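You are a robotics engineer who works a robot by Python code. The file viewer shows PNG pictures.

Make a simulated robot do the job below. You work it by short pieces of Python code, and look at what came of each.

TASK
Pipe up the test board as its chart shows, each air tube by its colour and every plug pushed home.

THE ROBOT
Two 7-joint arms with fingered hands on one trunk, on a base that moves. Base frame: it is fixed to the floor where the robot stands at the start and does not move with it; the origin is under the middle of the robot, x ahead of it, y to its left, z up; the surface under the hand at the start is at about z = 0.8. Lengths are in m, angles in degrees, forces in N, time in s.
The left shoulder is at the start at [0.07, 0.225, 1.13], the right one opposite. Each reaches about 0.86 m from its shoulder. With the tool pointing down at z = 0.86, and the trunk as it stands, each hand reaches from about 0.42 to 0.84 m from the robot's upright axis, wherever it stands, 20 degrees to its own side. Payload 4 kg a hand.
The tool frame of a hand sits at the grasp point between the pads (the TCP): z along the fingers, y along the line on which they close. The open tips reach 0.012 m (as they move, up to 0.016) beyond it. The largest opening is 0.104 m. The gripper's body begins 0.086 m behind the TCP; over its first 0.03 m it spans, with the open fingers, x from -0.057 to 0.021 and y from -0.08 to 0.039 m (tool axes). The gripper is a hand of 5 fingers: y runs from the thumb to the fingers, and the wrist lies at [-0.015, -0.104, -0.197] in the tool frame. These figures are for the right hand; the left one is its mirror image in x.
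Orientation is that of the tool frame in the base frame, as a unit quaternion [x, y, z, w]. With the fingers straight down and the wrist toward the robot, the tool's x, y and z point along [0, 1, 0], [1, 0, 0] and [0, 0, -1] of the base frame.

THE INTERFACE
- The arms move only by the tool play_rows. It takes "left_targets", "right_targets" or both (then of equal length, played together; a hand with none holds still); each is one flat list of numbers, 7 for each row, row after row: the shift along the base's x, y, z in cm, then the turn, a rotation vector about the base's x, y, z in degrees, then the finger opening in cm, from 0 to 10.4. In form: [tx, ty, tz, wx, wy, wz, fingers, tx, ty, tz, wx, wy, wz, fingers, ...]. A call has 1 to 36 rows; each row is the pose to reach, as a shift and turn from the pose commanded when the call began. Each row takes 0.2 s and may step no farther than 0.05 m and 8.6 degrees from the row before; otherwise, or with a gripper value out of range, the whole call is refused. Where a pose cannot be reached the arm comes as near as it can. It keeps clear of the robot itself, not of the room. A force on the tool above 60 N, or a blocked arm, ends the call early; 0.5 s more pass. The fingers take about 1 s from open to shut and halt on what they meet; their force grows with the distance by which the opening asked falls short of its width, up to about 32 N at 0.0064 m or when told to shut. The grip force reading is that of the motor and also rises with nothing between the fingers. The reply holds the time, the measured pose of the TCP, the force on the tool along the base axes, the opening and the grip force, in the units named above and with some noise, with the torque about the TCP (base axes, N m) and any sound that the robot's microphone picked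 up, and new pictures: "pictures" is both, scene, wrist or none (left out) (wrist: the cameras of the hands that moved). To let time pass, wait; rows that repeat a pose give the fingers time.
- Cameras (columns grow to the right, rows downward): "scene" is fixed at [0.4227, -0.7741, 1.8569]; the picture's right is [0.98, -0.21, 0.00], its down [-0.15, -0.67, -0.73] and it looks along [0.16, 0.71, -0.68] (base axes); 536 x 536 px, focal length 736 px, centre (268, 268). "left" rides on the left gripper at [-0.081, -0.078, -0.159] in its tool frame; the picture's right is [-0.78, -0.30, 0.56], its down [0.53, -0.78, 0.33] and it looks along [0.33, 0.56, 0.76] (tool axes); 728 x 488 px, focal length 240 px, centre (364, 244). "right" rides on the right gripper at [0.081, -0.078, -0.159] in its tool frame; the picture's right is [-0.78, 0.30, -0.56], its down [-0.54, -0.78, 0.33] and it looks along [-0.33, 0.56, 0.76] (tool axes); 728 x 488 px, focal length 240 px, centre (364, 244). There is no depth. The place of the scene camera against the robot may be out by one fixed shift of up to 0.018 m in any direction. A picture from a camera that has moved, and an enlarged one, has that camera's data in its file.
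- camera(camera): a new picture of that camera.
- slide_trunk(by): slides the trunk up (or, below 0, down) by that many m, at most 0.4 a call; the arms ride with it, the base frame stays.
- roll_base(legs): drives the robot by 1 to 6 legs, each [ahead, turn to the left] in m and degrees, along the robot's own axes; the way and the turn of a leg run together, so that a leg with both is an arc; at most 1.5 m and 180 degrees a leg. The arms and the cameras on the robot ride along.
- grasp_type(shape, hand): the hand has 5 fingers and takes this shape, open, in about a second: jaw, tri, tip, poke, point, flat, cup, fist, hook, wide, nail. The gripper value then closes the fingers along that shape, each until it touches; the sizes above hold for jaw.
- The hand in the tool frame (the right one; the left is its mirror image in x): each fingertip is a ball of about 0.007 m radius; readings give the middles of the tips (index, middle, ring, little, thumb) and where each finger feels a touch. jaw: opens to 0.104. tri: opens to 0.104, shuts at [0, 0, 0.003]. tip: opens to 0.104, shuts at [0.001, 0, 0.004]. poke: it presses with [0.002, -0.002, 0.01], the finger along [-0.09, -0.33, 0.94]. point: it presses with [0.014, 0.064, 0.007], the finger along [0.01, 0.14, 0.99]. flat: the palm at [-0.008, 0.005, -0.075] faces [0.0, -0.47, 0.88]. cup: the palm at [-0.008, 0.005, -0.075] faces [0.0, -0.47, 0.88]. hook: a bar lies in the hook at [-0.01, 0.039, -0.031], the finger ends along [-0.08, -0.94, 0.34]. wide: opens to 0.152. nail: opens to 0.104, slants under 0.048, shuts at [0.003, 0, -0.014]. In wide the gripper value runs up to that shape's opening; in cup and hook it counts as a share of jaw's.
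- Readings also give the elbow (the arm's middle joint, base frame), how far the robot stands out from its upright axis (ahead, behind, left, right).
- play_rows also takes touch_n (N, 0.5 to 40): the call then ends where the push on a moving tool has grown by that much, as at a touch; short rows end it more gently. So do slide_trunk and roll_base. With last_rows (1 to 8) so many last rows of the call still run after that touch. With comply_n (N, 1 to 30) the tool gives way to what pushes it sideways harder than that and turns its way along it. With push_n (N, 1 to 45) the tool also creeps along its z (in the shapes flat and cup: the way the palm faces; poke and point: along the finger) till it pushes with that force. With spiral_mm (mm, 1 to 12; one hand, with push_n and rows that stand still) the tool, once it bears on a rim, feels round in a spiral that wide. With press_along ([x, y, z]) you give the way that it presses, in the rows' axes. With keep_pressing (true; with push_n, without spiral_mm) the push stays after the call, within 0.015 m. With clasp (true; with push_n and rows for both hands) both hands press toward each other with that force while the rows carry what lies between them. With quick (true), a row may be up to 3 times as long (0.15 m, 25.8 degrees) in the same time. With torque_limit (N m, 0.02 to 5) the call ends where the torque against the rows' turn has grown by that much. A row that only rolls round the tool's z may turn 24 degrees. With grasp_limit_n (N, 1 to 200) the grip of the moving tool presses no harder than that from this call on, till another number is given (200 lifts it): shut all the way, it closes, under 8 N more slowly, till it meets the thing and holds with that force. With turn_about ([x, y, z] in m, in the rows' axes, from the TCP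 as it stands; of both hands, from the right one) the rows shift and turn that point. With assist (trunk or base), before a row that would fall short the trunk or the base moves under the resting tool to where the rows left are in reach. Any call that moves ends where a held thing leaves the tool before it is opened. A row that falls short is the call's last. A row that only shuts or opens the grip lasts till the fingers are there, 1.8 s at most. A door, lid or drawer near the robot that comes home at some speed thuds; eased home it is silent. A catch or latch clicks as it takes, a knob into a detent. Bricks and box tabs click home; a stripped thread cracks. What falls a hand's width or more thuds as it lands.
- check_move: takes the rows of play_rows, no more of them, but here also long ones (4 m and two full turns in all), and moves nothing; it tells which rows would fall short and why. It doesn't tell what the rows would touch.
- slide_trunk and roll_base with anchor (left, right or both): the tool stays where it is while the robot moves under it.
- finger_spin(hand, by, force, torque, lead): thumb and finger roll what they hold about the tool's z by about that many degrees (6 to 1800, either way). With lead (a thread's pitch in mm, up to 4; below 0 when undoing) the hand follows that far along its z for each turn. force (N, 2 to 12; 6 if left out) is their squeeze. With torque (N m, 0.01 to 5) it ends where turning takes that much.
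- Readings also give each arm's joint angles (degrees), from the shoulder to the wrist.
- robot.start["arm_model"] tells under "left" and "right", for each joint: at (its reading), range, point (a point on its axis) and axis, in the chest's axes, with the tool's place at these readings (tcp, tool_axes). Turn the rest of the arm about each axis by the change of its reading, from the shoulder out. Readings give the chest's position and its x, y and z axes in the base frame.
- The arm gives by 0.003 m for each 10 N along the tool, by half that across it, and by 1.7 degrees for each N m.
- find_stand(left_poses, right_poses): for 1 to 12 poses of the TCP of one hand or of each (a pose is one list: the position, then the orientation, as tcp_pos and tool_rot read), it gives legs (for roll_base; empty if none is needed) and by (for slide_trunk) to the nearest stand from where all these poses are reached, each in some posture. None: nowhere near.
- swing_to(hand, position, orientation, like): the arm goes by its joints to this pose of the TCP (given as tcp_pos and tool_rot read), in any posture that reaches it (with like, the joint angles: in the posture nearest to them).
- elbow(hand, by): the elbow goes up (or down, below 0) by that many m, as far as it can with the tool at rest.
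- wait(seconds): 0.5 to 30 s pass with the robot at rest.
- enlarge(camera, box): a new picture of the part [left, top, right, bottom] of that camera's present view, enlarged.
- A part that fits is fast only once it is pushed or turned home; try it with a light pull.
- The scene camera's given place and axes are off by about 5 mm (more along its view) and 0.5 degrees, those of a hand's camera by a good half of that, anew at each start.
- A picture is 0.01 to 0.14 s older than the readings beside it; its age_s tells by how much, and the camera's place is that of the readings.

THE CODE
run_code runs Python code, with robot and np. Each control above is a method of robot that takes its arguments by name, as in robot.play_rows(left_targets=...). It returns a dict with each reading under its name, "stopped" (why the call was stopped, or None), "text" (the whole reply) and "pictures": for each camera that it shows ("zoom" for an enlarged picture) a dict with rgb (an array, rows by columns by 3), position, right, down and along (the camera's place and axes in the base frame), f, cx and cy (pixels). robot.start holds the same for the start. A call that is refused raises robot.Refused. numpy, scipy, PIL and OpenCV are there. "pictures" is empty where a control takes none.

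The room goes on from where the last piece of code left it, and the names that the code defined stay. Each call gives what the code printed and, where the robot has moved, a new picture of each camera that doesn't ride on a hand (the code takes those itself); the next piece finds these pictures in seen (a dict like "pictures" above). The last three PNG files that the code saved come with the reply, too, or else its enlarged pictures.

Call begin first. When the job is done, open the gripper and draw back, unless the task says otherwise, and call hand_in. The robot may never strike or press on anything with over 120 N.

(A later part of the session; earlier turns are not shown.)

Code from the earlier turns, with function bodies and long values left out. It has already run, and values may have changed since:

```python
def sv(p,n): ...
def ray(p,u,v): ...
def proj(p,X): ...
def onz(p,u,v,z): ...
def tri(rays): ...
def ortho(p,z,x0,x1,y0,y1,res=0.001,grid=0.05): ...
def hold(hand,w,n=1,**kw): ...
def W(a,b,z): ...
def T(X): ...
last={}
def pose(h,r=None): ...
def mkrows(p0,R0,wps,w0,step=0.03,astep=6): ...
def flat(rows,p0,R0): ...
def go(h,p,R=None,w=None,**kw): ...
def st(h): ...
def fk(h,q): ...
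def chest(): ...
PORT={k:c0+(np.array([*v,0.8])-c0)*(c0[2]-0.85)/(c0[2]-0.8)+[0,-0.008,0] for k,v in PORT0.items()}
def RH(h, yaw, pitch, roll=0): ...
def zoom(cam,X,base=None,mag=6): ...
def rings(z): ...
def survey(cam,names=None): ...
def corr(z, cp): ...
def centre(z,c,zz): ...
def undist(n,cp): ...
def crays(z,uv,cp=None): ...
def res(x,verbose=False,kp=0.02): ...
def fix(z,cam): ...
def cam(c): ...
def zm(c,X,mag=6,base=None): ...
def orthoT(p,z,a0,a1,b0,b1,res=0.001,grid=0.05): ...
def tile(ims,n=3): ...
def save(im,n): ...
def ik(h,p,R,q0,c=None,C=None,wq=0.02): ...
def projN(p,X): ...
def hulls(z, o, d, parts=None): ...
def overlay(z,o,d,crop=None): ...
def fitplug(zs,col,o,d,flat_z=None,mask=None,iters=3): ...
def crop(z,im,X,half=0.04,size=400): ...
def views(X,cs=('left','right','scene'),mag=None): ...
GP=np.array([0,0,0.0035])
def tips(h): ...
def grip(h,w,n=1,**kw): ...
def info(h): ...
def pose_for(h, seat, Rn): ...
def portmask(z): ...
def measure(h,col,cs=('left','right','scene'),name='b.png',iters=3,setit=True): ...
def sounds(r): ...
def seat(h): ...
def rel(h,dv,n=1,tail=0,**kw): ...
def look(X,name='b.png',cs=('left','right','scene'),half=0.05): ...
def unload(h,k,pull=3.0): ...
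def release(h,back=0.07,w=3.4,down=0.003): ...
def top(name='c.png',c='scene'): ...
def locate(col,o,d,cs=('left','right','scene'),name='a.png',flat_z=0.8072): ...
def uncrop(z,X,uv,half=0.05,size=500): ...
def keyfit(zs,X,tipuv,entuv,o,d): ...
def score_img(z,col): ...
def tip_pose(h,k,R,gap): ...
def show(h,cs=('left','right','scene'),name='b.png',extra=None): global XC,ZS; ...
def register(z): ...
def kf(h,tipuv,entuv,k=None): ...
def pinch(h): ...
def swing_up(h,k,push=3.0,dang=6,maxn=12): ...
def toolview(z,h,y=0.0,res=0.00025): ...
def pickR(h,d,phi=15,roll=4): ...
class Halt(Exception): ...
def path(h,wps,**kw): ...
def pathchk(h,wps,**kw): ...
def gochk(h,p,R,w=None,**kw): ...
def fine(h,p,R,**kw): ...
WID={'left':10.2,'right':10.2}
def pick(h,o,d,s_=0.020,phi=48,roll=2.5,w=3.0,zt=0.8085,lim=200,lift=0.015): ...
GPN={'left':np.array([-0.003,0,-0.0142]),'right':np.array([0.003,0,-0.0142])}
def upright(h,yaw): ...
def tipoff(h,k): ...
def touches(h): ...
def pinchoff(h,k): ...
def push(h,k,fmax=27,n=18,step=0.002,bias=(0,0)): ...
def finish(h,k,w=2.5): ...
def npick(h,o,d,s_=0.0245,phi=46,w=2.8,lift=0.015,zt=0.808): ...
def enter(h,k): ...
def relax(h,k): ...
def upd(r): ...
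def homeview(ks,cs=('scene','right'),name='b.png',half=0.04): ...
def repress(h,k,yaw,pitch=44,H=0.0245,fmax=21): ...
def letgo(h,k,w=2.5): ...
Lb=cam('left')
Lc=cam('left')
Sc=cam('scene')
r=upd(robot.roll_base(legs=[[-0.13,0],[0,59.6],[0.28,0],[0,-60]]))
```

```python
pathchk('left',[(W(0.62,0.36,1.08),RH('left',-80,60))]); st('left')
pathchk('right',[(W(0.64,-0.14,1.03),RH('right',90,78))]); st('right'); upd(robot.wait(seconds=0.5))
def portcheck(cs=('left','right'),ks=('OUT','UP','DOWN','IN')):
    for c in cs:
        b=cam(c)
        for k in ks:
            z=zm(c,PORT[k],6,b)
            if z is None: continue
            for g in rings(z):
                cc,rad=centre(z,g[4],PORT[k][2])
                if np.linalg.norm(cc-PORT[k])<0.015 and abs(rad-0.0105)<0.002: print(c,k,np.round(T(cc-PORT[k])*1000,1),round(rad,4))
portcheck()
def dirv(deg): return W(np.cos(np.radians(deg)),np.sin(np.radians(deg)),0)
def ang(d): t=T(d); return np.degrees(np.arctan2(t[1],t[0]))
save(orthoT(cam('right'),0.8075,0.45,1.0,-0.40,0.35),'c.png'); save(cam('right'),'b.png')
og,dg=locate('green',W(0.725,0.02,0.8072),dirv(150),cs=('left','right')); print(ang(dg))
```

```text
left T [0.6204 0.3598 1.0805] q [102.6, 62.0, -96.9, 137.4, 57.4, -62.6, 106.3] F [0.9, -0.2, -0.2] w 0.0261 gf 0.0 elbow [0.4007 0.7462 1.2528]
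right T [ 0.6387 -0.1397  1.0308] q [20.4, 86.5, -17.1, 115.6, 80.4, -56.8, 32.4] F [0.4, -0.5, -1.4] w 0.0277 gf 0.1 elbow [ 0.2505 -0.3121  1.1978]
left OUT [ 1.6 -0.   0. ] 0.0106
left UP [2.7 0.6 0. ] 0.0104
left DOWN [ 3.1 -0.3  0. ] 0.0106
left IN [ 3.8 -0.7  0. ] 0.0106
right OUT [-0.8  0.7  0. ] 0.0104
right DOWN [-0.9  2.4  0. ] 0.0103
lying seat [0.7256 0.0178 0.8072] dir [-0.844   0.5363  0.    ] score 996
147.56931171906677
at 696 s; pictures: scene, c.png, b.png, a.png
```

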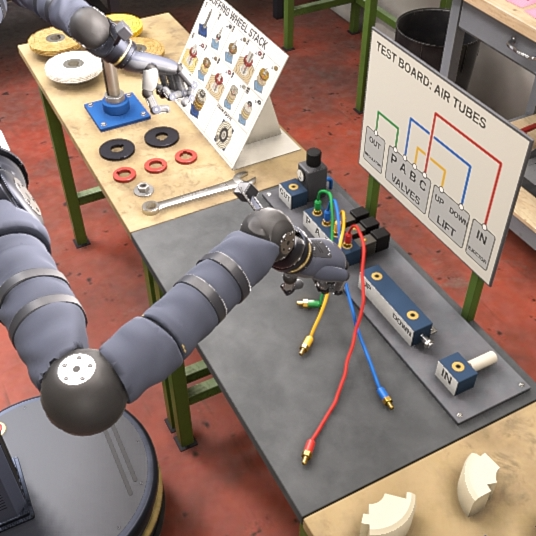

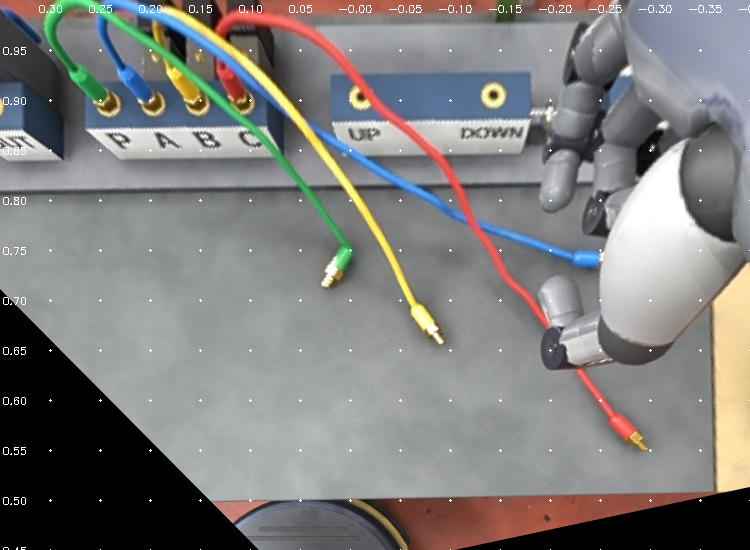

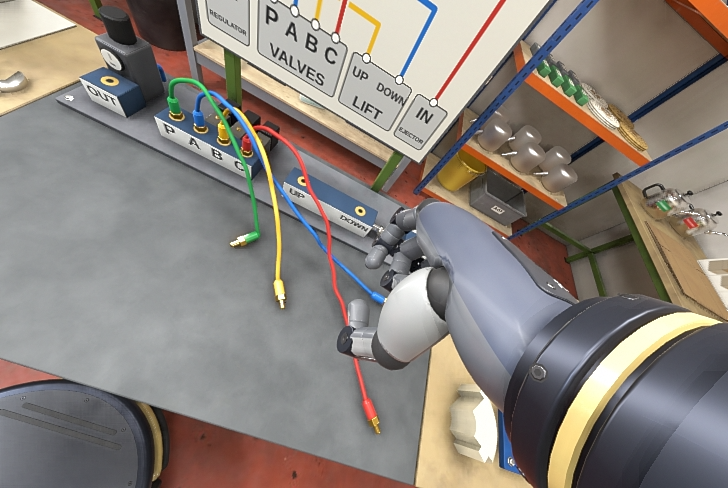

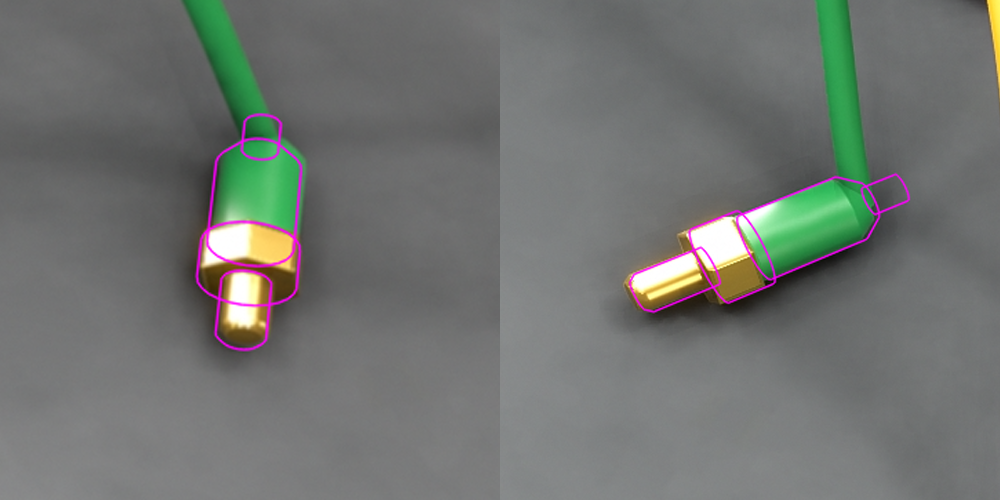

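```python
def scan(h,G,yaws,pitch,dz=0,q0=None):
    c,C=chest(); q=np.array(q0 if q0 is not None else [45,45,-50,95,30,-70,45.]); out=[]
    for y in yaws:
        R=RH(h,y,pitch); q,e,el=ik(h,G-R@GPN[h],R,q,c+[0,0,dz],C)
        out.append((y,round(e,1),np.round(q).astype(int).tolist(),np.round(el,2).tolist()))
    for o_ in out: print('  ',o_)
for G in [W(0.68,0.06,0.808)]:
    for dz in (0,0.1):
        print(T(G),dz); scan('right',G,[147,180,200,215,230,245],105,dz); scan('right',G,[90,70,55,40,25],136,dz)
```

```text
[0.68  0.06  0.808] 0
   (147, np.float64(0.0), [43, 50, -68, 101, 49, -41, -9], [0.38, -0.23, 1.05])
   (180, np.float64(0.0), [42, 46, -60, 89, 86, -52, -71], [0.39, -0.21, 1.04])
   (200, np.float64(0.0), [45, 41, -59, 79, 96, -66, -95], [0.41, -0.19, 1.04])
   (215, np.float64(0.0), [49, 37, -60, 71, 99, -77, -110], [0.44, -0.17, 1.04])
   (230, np.float64(0.0), [53, 32, -63, 63, 99, -87, -124], [0.46, -0.15, 1.05])
   (245, np.float64(0.0), [56, 27, -66, 56, 98, -95, -137], [0.48, -0.12, 1.06])
   (90, np.float64(0.0), [44, 23, -79, 93, -5, -104, 47], [0.44, -0.1, 1.0])
   (70, np.float64(0.0), [44, 15, -73, 80, -3, -114, 54], [0.45, -0.05, 0.99])
   (55, np.float64(0.0), [33, 0, -44, 69, -32, -115, 43], [0.42, 0.03, 0.95])
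   (40, np.float64(0.0), [35, -11, -25, 56, -47, -115, 46], [0.42, 0.08, 0.96])
   (25, np.float64(0.0), [42, -18, -5, 41, -59, -115, 56], [0.45, 0.12, 1.0])
[0.68  0.06  0.808] 0.1
   (147, np.float64(0.0), [44, 44, -82, 86, 44, -25, -5], [0.4, -0.2, 1.14])
   (180, np.float64(0.0), [38, 38, -63, 73, 91, -44, -86], [0.39, -0.18, 1.11])
   (200, np.float64(0.0), [41, 33, -62, 62, 98, -60, -110], [0.42, -0.15, 1.11])
   (215, np.float64(0.0), [45, 28, -64, 52, 100, -71, -125], [0.44, -0.13, 1.11])
   (230, np.float64(0.0), [50, 22, -66, 42, 99, -81, -139], [0.47, -0.1, 1.12])
   (245, np.float64(0.0), [54, 15, -70, 29, 96, -89, -155], [0.49, -0.06, 1.13])
   (90, np.float64(0.0), [38, 17, -81, 74, -11, -91, 54], [0.42, -0.07, 1.07])
   (70, np.float64(0.0), [39, 8, -74, 60, -7, -99, 61], [0.44, -0.01, 1.06])
   (55, np.float64(0.0), [42, 0, -69, 45, -4, -103, 67], [0.45, 0.03, 1.07])
   (40, np.float64(0.0), [48, -10, -63, 21, 0, -100, 73], [0.47, 0.09, 1.11])
   (25, np.float64(13.8), [53, -14, -58, 7, 5, -97, 80], [0.48, 0.11, 1.13])
at 696 s; pictures: none, as the robot has not moved
```

```python
def flatpick(h,o,d,yaw,pitch,s_=0.016,w=2.7,zt=0.8085,lim=12):
    R=RH(h,yaw,pitch); G=o-d*s_; G[2]=zt; P=G-R@GPN[h]
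    pathchk(h,[(P+[0,0,0.09],R,w),(P+[0,0,0.025],R,w)]); fine(h,P+[0,0,0.025],R); za=zm(h,G,4)
    r=rel(h,[0,0,-0.017],8,1,touch_n=3)
    if r['stopped']: info(h); print(tips(h)[[0,4]]); save(zm(h,G,3),'a.png'); raise Halt('early touch')
    for i in range(2):
        e=P-pose(h)[0]
        if np.hypot(*e[:2])>0.0007: rel(h,[e[0],e[1],0],1,2)
    e=P-pose(h)[0]; r=rel(h,[0,0,e[2]-0.005],12,0,touch_n=2.5)
    print('tips',np.round(tips(h)[[0,4]],4).tolist(),'want',T(G)); z0=zm(h,G,4)
    if tips(h)[[0,4],2].min()>zt+0.004: info(h); save(z0,'a.png'); raise Halt('not down')
    grip(h,0,5,grasp_limit_n=6,push_n=3,press_along=[0,0,-1]); info(h); z1=zm(h,G,4)
    grip(h,0,2,grasp_limit_n=lim)
    r=rel(h,[0,0,0.012],4,2); info(h); z3=zm(h,G+[0,0,0.012],4)
    save(tile([za,z0,z1,z3],2),'a.png')
    if r['stopped'] or last[h+'_width']<0.005: raise Halt('lost')
pathchk('right',[(W(0.68,-0.04,0.97),RH('right',125,95))])
flatpick('right',og,dg,147.6,105); st('right')
```

```text
off by 0.0031583039934062387 0.47194714088143447
off by 0.0020237958206045952 0.1997484941310296
  stop: stopped in row 10 (right hand): the force on the tool changed by as mu
tips [[0.7513, 0.0269, 0.8072], [0.7288, -0.0098, 0.8078]] want [0.7391 0.0092 0.8085]
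right w 0.0143 gf 6.2 F [0.9, -0.4, 2.3] mean [0.09, -0.51, 3.27] tips [[0.0028, 0.0133, -0.0139], [0.0031, -0.0147, -0.0149]] touch ['right_touch: [[0.005, 0.0088, -0.014], -, -, -, [0.0006, -0.0098, -0.014]]']
right w 0.0111 gf 12.2 F [0.7, -0.1, 0.4] mean [-0.3, -0.31, 0.03] tips [[0.0043, 0.0106, -0.0149], [0.0031, -0.0147, -0.0149]] touch ['right_touch: [[0.005, 0.0066, -0.0148], -, -, -, [0.0021, -0.0094, -0.0125]]']
right T [0.7447 0.0054 0.8066] q [34.3, 42.2, -43.9, 87.6, 60.6, -50.8, -37.1] F [0.7, -0.1, 0.4] w 0.0111 gf 12.2 elbow [ 0.3765 -0.1974  1.0154]
at 712 s; pictures: scene, a.png
```

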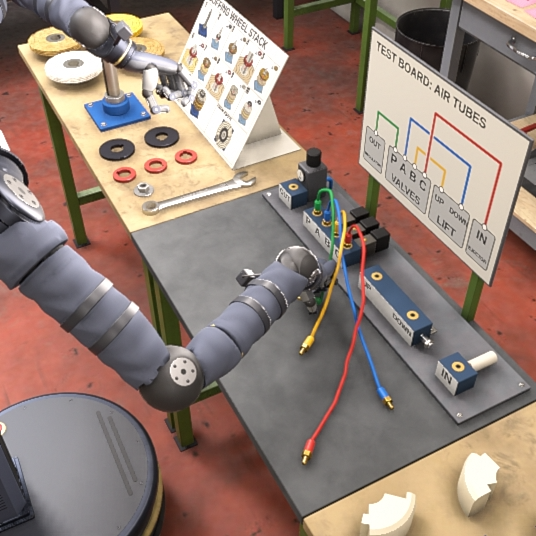

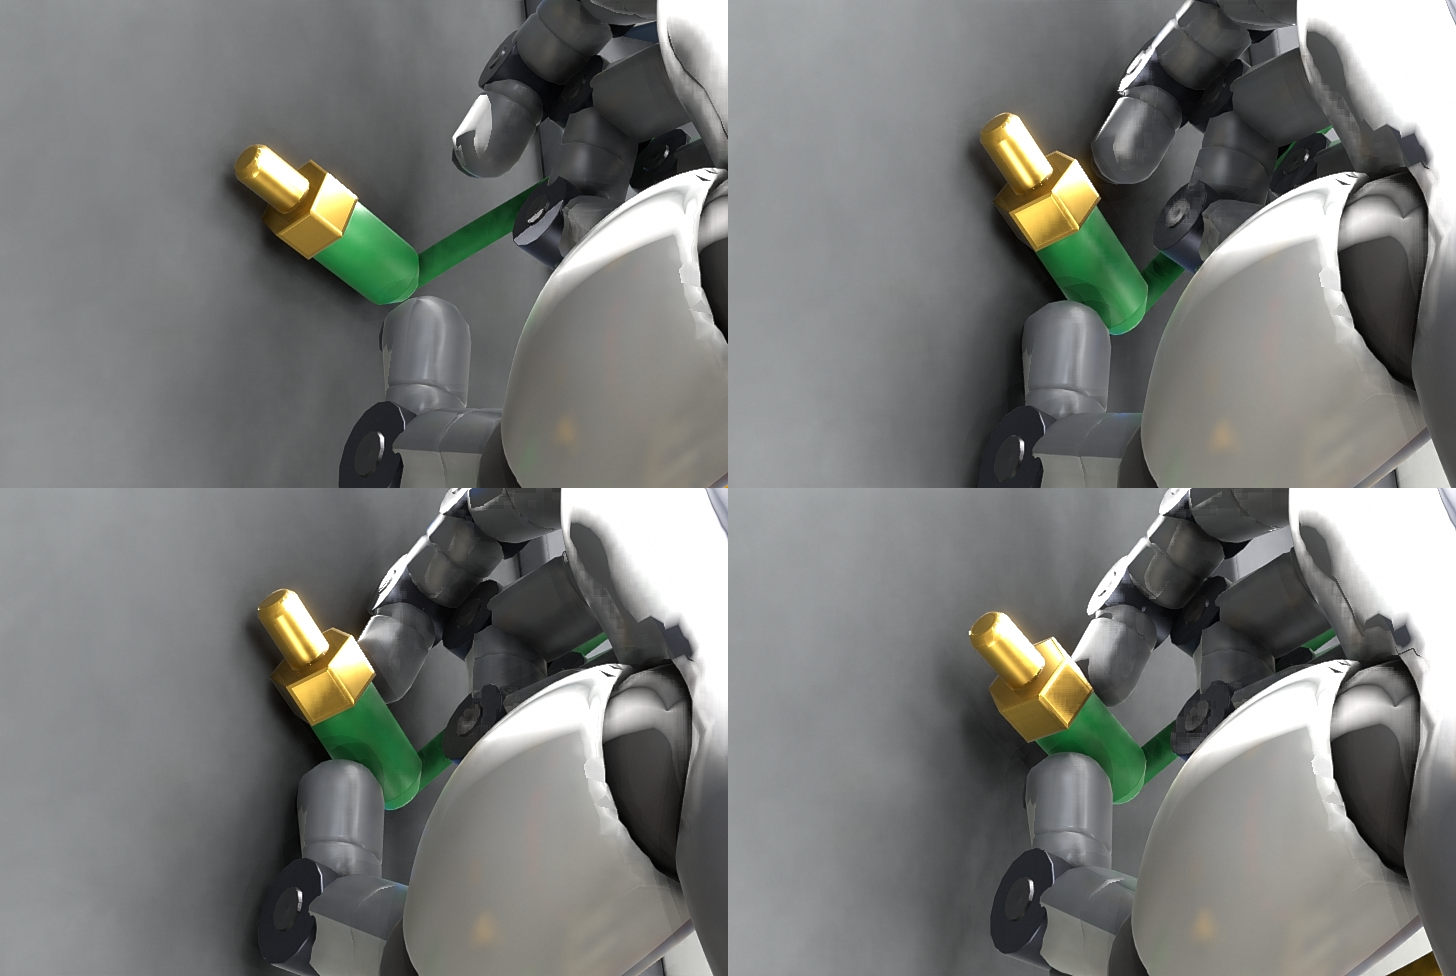

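```python
def at(h,a,b,z,yaw,pitch):
    R=RH(h,yaw,pitch); return (W(a,b,z)-R@GPN[h],R)
wps=[at('right',0.70,0.05,0.83,165,103),at('right',0.675,0.07,0.83,205,100),at('right',0.672,0.075,0.825,258,98)]
print(path('right',wps,check=True))
pathchk('right',wps,step=0.01,astep=5); st('right'); info('right')
save(tile([zm('left',W(0.70,0.06,0.85),3),zm('right',pose('right')[0],3)]),'a.png')
```

```text
every row is in reach
right fingertips at the last pose, as now bent (base frame): [[0.619, 0.244, 0.825], [0.632, 0.252, 0.87], [0.633, 0.267, 0.878], [0.633, 0.278, 0.885], [0.645, 0.247, 0.825]]
right T [0.6741 0.0784 0.8106] q [57.4, 20.6, -62.8, 55.2, 86.8, -107.0, -139.4] F [0.9, 0.5, -0.3] w 0.0109 gf 7.7 elbow [ 0.4939 -0.0873  1.0542]
right w 0.0109 gf 7.7 F [0.9, 0.5, -0.3] mean [-0.3, -0.31, 0.03] tips [[0.0031, 0.0123, -0.0131], [0.0018, -0.0146, -0.0138]] touch ['right_touch: [[0.0033, 0.0072, -0.0143], -, -, -, [0.0017, -0.009, -0.0119]]']
at 718 s; pictures: scene, a.png
```

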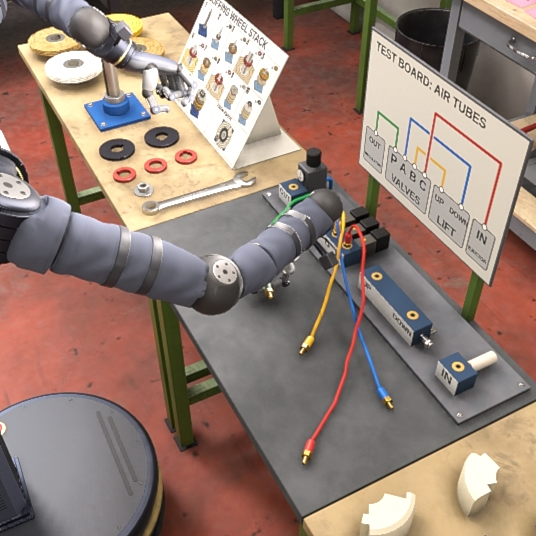

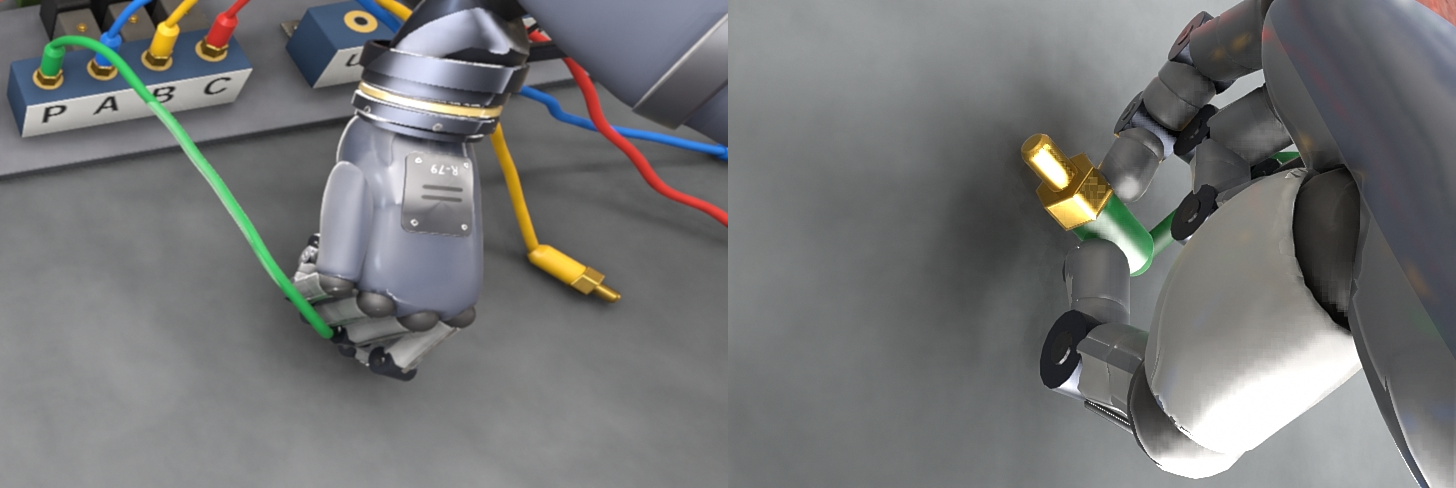

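```python
r=rel('right',[0,0,-0.02],12,0,touch_n=2.0); print(tips('right')[[0,4]])
grip('right',2.7,3); z1=zm('right',pose('right')[0],3)
rel('right',[0,0,0.03],6,1); z2=zm('left',W(0.70,0.06,0.85),3)
rel('right',[0,0,0.07],6,1); upd(robot.wait(seconds=1)); z3=zm('left',W(0.70,0.06,0.85),3); z4=cam('right')
save(tile([z1,z2,z3,z4],2),'a.png')
```

```text
stop: stopped in row 10 (right hand): the force on the tool changed by as mu
[[0.665  0.0749 0.8123]
 [0.6887 0.0721 0.8124]]
at 727 s; pictures: scene, a.png
```

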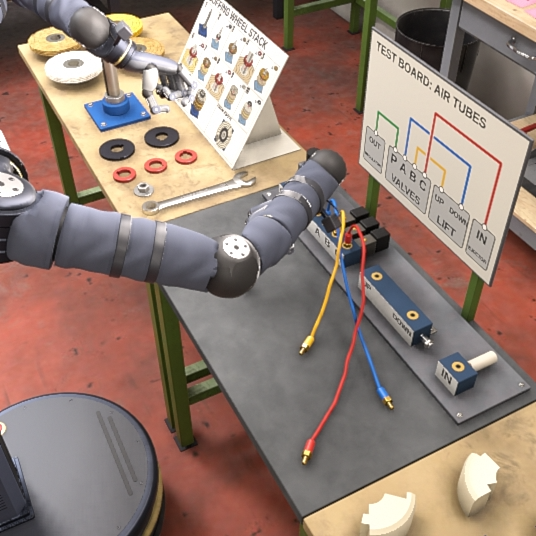

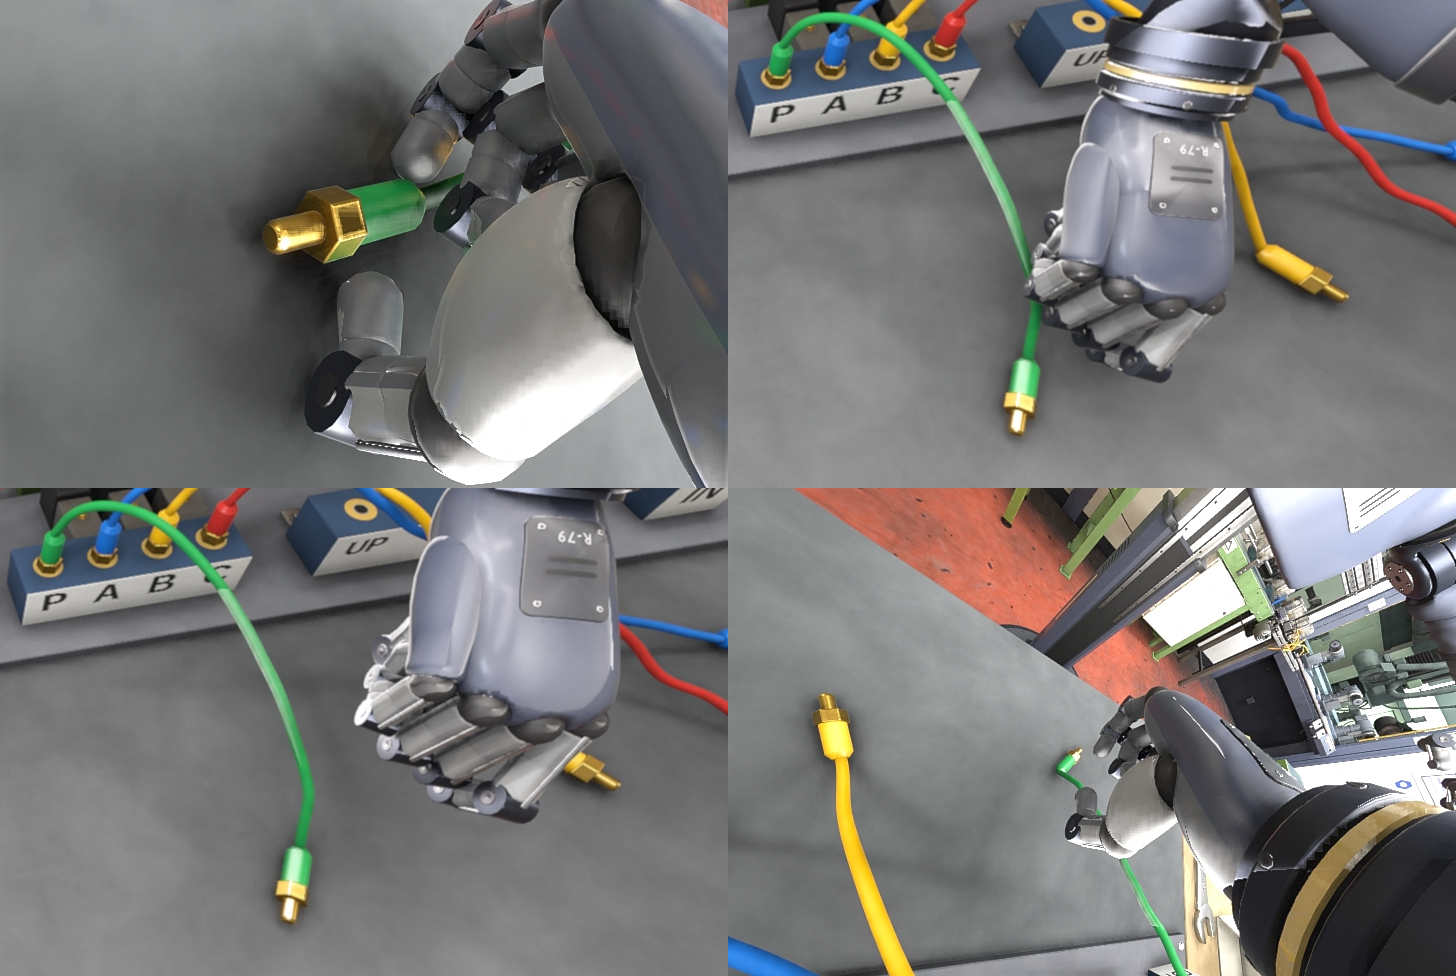

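```python
pathchk('right',[at('right',0.66,0.05,0.96,200,95),at('right',0.64,0.03,0.96,140,90)]); st('right')
upd(robot.grasp_type(shape='tip',hand='right')); WID['right']=10.2; grip('right',3.0,2)
b=cam('left'); save(orthoT(b,0.8075,0.5,0.9,-0.15,0.35,0.0007),'c.png')
b=cam('right'); save(orthoT(b,0.8075,0.5,0.9,-0.15,0.35,0.0007),'b.png')
```

```text
off by 0.0026798101764609126 0.4038030984019939
right T [0.6417 0.0282 0.9484] q [60.7, 65.5, -68.0, 115.7, 79.3, -53.1, -3.6] F [0.3, 0.1, 0.1] w 0.0276 gf 0.0 elbow [ 0.3604 -0.2784  1.1489]
at 734 s; pictures: scene, c.png, b.png
```

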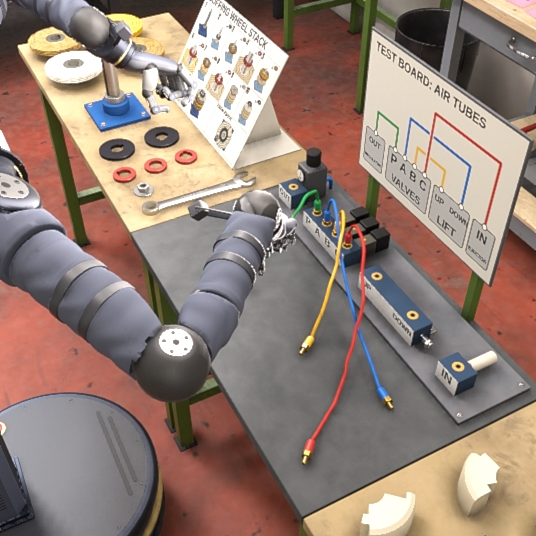

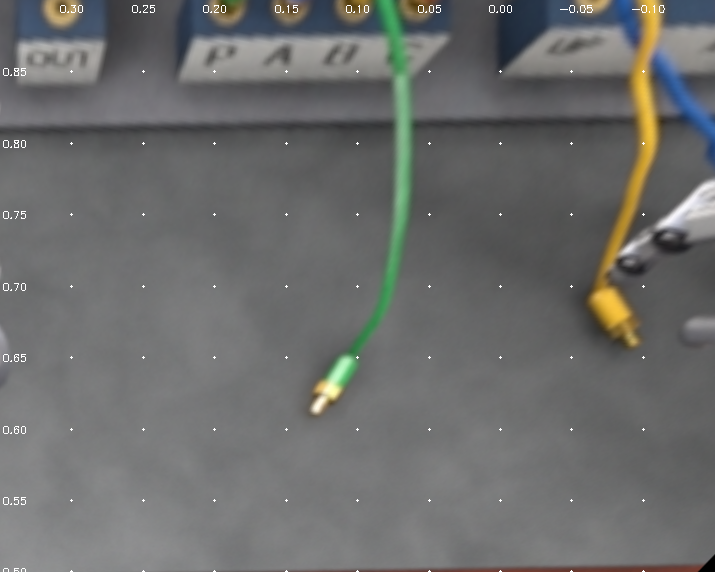

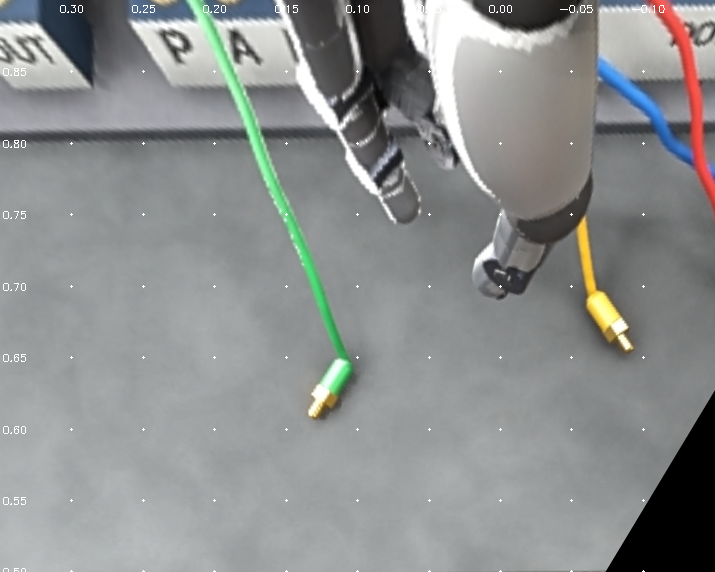

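```python
og,dg=locate('green',W(0.623,0.122,0.8072),dirv(147),cs=('left','right'),name='b.png'); print(ang(dg))
h='right'
def att(a,b,z,yaw,pitch):
    R=RH('right',yaw,pitch); return (W(a,b,z)-R@GP,R)
G=T(og-dg*0.017); y0=ang(dg)
P,R=att(G[0],G[1],0.81,y0,103)
pathchk(h,[(P+[0,0,0.07],R),(P+[0,0,0.02],R)]); fine(h,P+[0,0,0.02],R)
r=rel(h,[0,0,-0.025],14,0,touch_n=2.5); print(tips(h)[[0,4]],G); z0=zm(h,og,4)
grip(h,0,5,grasp_limit_n=5,push_n=2,press_along=[0,0,-1]); info(h); z1=zm(h,og,4)
zt=tips(h)[[0,4],2].mean()+0.004
pathchk(h,[att(G[0],G[1],zt,y0,103),att(0.65,0.095,zt,200,103),att(0.66,0.075,zt,262,103)],step=0.01,astep=5); info(h); st(h)
z2=zm(h,pose(h)[0],4); z3=zm('left',W(0.70,0.08,0.85),3)
save(tile([z0,z1,z2,z3],2),'a.png')
```

```text
lying seat [0.621  0.1242 0.8072] dir [-0.8386  0.5447  0.    ] score 848
146.99728377470282
off by 0.004021852754607908 0.671579766220737
  stop: stopped in row 13 (right hand): the force on the tool changed by as mu
[[0.6492 0.1329 0.809 ]
 [0.6237 0.0962 0.81  ]] [0.6353 0.1149 0.8072]
right w 0.0103 gf 3.6 F [-0.3, -0.4, 3.2] mean [0.38, 0.95, 2.09] tips [[0.0006, 0.011, 0.0049], [-0.0011, -0.0156, 0.0028]] touch ['right_touch: [[0.0, 0.0072, 0.0062], -, -, -, [0.0004, -0.0101, 0.0055]]']
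right w 0.0081 gf 5.0 F [-0.4, 0.5, 0.2] mean [0.38, 0.95, 2.09] tips [[0.0011, 0.0092, 0.0043], [0.0002, -0.0128, 0.0032]] touch ['right_touch: [[0.0002, 0.005, 0.0061], -, -, -, [0.0009, -0.0094, 0.0055]]']
right T [0.6604 0.0733 0.8172] q [67.2, 27.4, -85.7, 60.8, 107.8, -96.4, -145.0] F [-0.4, 0.5, 0.2] w 0.0081 gf 5.0 elbow [ 0.5026 -0.1211  1.1014]
at 749 s; pictures: scene, b.png, a.png
```

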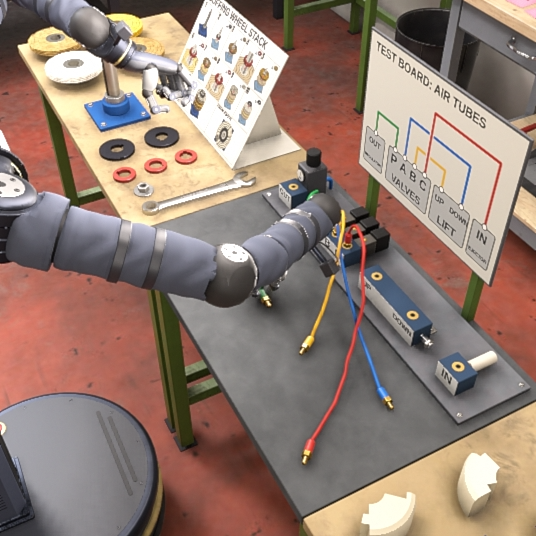

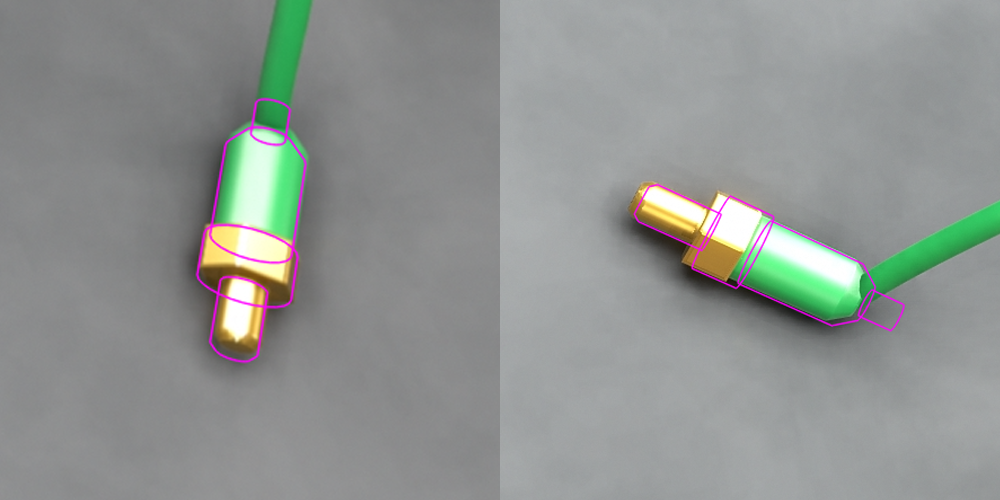

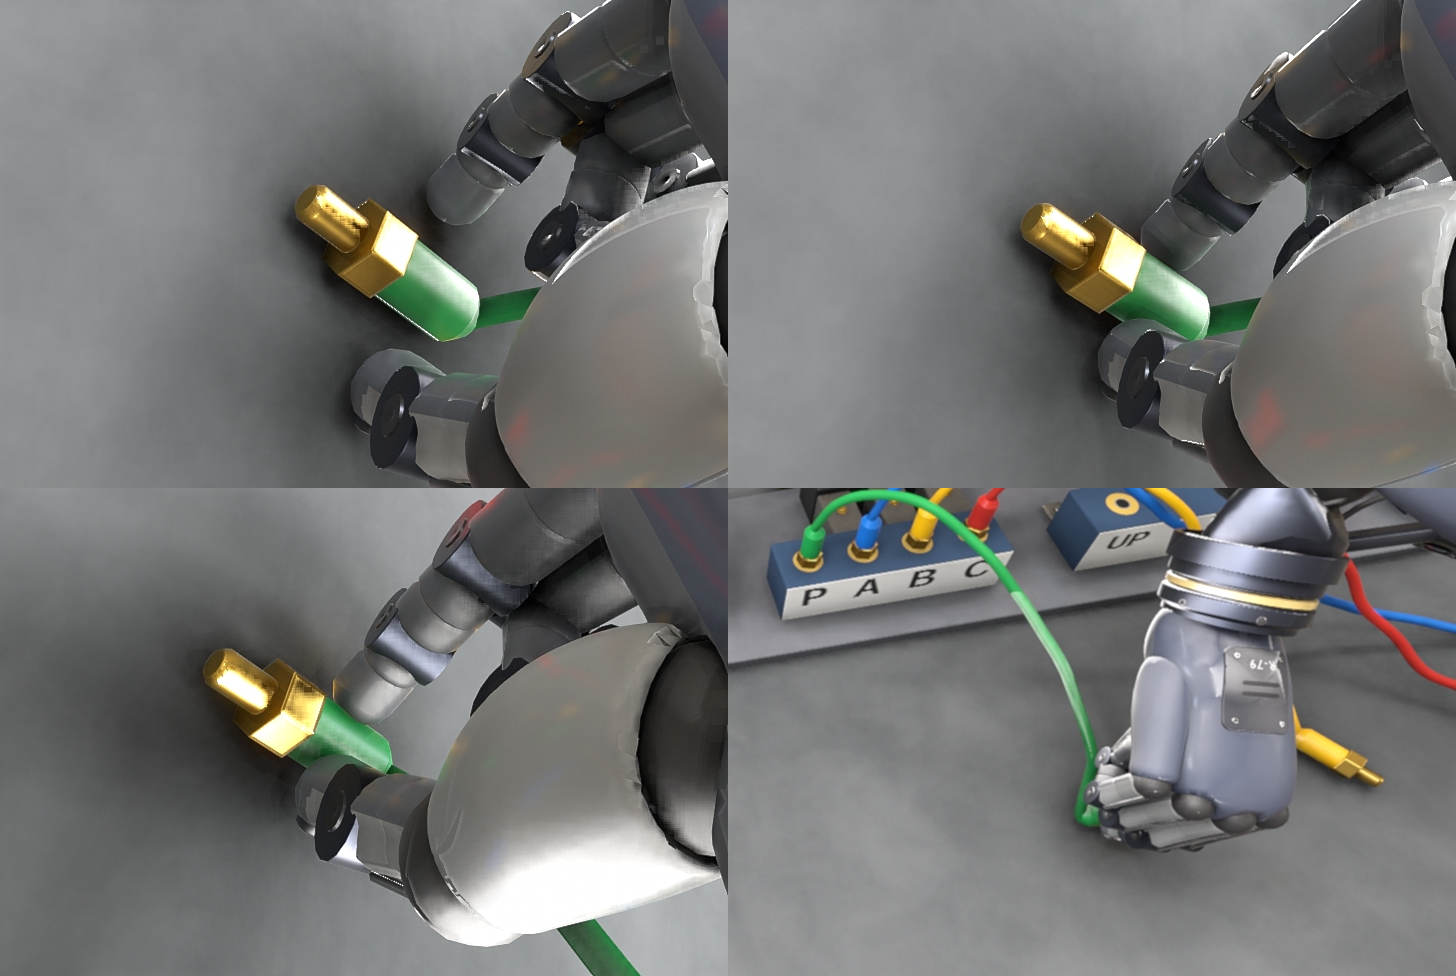

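```python
import inspect
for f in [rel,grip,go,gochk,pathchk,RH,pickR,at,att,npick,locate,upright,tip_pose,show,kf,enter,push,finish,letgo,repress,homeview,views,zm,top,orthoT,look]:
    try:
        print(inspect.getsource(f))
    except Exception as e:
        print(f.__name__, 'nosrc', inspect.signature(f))
st()
```

```text
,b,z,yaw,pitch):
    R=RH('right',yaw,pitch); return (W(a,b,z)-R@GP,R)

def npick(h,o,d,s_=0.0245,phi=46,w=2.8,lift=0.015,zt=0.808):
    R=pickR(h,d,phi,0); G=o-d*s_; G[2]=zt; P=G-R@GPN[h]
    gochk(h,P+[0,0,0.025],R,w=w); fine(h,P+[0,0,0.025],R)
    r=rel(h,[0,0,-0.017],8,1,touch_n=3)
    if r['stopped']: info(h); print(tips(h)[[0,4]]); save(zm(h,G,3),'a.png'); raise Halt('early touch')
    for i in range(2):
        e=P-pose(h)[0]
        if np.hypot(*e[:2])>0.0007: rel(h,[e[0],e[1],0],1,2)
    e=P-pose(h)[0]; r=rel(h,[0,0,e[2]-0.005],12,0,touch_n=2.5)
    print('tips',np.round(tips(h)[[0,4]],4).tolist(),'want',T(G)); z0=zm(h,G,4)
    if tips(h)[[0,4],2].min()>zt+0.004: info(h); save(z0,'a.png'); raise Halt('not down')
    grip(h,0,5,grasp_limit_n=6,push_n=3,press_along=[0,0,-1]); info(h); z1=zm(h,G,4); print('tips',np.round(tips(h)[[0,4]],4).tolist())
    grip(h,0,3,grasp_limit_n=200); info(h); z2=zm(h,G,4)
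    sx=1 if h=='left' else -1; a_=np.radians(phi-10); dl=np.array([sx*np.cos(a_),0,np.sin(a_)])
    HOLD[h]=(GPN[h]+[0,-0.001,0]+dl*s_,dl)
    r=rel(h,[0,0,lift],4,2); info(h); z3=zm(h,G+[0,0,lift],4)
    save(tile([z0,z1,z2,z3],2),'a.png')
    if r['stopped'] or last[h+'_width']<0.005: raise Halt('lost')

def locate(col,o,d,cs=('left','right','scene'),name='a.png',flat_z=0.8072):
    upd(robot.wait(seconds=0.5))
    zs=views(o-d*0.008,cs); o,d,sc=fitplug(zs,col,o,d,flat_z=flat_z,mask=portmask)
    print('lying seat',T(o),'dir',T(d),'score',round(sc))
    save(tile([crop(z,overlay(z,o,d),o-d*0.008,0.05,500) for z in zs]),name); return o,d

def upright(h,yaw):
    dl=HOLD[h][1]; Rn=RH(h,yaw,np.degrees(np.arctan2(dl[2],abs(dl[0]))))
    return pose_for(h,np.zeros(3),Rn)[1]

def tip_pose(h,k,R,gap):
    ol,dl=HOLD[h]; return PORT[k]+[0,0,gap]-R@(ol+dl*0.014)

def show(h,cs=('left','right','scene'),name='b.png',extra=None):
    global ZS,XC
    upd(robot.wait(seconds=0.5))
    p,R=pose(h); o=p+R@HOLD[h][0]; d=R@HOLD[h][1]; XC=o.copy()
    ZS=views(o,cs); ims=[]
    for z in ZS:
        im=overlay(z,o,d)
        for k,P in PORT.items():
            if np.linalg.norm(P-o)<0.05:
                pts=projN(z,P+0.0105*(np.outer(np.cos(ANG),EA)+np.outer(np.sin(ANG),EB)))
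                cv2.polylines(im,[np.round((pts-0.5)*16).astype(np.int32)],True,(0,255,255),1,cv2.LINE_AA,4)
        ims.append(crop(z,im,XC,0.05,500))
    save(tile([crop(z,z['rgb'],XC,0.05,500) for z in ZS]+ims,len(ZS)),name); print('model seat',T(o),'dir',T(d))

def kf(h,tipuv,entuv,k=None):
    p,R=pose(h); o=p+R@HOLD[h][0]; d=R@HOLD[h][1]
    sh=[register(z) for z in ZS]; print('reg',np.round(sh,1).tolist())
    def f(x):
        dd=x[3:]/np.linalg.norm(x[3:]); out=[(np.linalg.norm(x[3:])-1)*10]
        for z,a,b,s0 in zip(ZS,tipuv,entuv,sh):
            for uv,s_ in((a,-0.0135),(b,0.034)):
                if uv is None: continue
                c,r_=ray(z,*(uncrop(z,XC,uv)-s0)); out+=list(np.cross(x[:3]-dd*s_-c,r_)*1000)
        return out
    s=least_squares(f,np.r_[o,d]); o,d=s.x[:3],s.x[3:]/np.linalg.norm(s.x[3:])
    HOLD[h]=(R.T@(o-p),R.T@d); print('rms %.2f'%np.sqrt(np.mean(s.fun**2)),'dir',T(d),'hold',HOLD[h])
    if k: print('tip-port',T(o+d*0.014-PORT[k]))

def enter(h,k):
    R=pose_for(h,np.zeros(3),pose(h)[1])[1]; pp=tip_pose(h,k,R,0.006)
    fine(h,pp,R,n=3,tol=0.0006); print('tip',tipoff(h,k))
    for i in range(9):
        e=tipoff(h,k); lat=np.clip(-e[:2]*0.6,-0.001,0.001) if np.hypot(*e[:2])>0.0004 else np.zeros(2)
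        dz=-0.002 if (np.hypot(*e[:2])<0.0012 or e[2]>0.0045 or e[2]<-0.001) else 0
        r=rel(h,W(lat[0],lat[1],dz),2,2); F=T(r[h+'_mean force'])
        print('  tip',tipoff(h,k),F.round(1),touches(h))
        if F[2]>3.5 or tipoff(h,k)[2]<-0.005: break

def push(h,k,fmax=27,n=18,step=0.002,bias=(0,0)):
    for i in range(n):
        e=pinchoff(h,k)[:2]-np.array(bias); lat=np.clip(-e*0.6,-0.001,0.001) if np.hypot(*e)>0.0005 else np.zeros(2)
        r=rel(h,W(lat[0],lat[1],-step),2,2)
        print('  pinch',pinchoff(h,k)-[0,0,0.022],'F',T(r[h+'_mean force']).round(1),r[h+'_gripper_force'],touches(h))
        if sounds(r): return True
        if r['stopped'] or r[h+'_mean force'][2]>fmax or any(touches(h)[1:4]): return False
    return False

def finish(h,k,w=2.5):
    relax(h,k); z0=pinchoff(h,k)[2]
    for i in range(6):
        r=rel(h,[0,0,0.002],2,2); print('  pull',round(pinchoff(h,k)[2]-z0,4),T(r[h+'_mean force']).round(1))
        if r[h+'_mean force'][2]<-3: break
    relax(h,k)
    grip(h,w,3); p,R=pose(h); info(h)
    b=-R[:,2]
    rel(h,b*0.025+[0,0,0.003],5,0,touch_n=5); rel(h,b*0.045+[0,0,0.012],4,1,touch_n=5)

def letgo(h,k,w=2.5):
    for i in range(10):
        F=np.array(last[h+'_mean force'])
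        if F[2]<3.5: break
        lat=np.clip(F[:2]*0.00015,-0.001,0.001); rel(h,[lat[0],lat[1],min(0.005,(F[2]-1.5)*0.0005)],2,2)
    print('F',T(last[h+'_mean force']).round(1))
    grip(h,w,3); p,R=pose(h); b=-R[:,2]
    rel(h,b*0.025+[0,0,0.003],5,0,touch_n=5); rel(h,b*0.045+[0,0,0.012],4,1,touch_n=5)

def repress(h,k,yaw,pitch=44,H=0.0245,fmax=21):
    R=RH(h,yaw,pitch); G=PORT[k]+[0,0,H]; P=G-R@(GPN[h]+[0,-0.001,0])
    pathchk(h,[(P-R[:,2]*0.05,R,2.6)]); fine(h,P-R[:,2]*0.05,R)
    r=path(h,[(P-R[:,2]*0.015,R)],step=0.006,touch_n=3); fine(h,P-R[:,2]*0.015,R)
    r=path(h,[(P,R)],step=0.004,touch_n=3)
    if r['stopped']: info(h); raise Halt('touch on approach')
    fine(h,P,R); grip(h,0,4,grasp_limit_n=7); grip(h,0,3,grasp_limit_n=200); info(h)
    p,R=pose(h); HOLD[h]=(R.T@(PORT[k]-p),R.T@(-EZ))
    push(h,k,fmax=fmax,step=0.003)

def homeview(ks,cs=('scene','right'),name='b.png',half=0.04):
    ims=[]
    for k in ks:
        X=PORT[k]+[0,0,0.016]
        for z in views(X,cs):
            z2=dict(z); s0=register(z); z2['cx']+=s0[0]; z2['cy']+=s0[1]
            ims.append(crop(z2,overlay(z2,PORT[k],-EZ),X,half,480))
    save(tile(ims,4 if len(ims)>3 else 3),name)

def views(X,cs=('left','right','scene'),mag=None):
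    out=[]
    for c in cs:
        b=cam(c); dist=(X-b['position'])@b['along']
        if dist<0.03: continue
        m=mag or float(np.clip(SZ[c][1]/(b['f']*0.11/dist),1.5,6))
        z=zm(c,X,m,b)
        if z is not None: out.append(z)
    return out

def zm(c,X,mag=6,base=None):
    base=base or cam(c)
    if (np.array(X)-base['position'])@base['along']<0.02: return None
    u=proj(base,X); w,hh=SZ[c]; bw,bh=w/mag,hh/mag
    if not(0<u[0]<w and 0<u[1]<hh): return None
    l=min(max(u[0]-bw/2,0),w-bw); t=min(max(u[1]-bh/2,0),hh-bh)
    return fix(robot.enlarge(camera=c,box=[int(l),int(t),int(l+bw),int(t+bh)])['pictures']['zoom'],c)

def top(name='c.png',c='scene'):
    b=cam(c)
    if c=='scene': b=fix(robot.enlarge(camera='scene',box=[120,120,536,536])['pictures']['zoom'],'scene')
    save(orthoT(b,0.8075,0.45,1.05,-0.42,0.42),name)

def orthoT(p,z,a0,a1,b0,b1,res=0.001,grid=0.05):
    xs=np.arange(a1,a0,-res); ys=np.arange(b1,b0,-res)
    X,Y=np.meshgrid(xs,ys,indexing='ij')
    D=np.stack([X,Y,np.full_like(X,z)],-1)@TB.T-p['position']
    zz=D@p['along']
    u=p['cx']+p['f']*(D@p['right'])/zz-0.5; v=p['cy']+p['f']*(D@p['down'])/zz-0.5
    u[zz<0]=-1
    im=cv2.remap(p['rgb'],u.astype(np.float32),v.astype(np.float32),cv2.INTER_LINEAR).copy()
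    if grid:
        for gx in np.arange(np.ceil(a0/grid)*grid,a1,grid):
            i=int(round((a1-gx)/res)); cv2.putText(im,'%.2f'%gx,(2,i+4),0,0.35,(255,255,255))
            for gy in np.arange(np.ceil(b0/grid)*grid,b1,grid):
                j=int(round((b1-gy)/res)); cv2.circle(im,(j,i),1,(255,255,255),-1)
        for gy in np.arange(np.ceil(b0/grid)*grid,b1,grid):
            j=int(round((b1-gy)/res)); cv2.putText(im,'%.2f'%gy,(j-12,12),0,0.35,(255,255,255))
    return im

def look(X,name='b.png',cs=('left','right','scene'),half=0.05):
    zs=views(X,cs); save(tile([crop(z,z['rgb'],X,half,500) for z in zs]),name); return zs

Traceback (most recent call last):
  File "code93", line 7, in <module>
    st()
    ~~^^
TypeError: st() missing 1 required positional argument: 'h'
at 749 s; pictures: none, as the robot has not moved
```

```python
st('right'); st('left')
top('c.png')
```

```text
right T [0.6604 0.0733 0.8172] q [67.2, 27.4, -85.7, 60.8, 107.8, -96.4, -145.0] F [-0.4, 0.5, 0.2] w 0.0081 gf 5.0 elbow [ 0.5026 -0.1211  1.1014]
left T [0.6208 0.3612 1.0801] q [102.6, 61.9, -96.8, 137.3, 57.5, -62.7, 106.3] F [0.8, -0.5, -0.7] w 0.0261 gf 0.1 elbow [0.402  0.7443 1.2513]
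at 749 s; pictures: c.png
```

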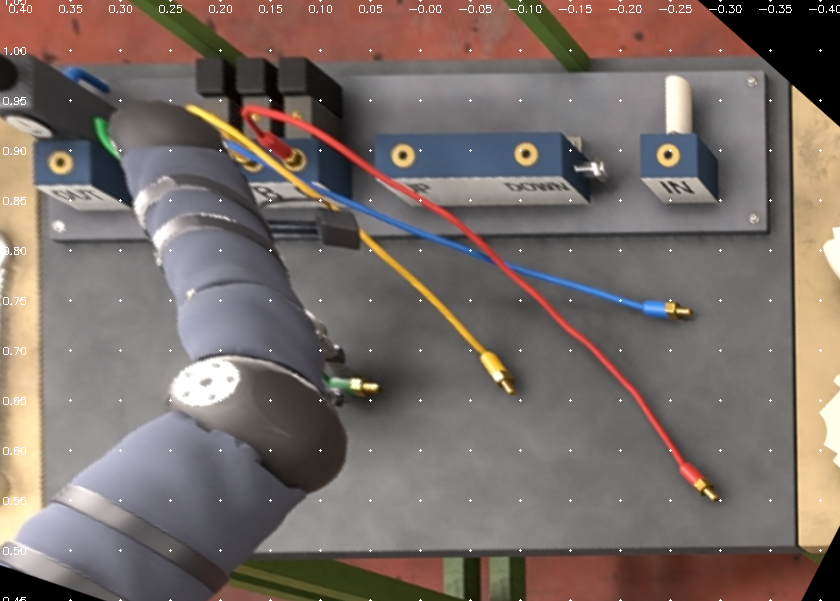

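```python
h='right'
r=rel(h,[0,0,-0.008],4,1,touch_n=2); info(h)
G=W(0.66,0.07,0.808)
z0=zm('left',G,5); z1=zm('scene',G,6)
grip(h,3.0,4); info(h)
r=rel(h,[0,0,0.03],6,1); z2=zm('left',G,5); z3=zm('scene',G,6)
save(tile([z0,z1,z2,z3],2),'a.png')
```

```text
stop: stopped in row 2 (right hand): the force on the tool changed by as muc
right w 0.0094 gf 4.8 F [0.2, 0.0, 0.8] mean [0.38, 0.95, 2.09] tips [[0.0011, 0.0092, 0.0043], [-0.001, -0.0131, 0.0014]] touch ['right_touch: [[0.0009, 0.0052, 0.0058], -, -, -, [-0.0005, -0.008, 0.0047]]']
right w 0.0313 gf 0.1 F [0.5, -0.4, 0.2] mean [-0.12, -0.14, 0.31] tips [[-0.0001, 0.0216, 0.0032], [-0.0002, -0.0229, 0.0024]] touch []
at 754 s; pictures: scene, a.png
```

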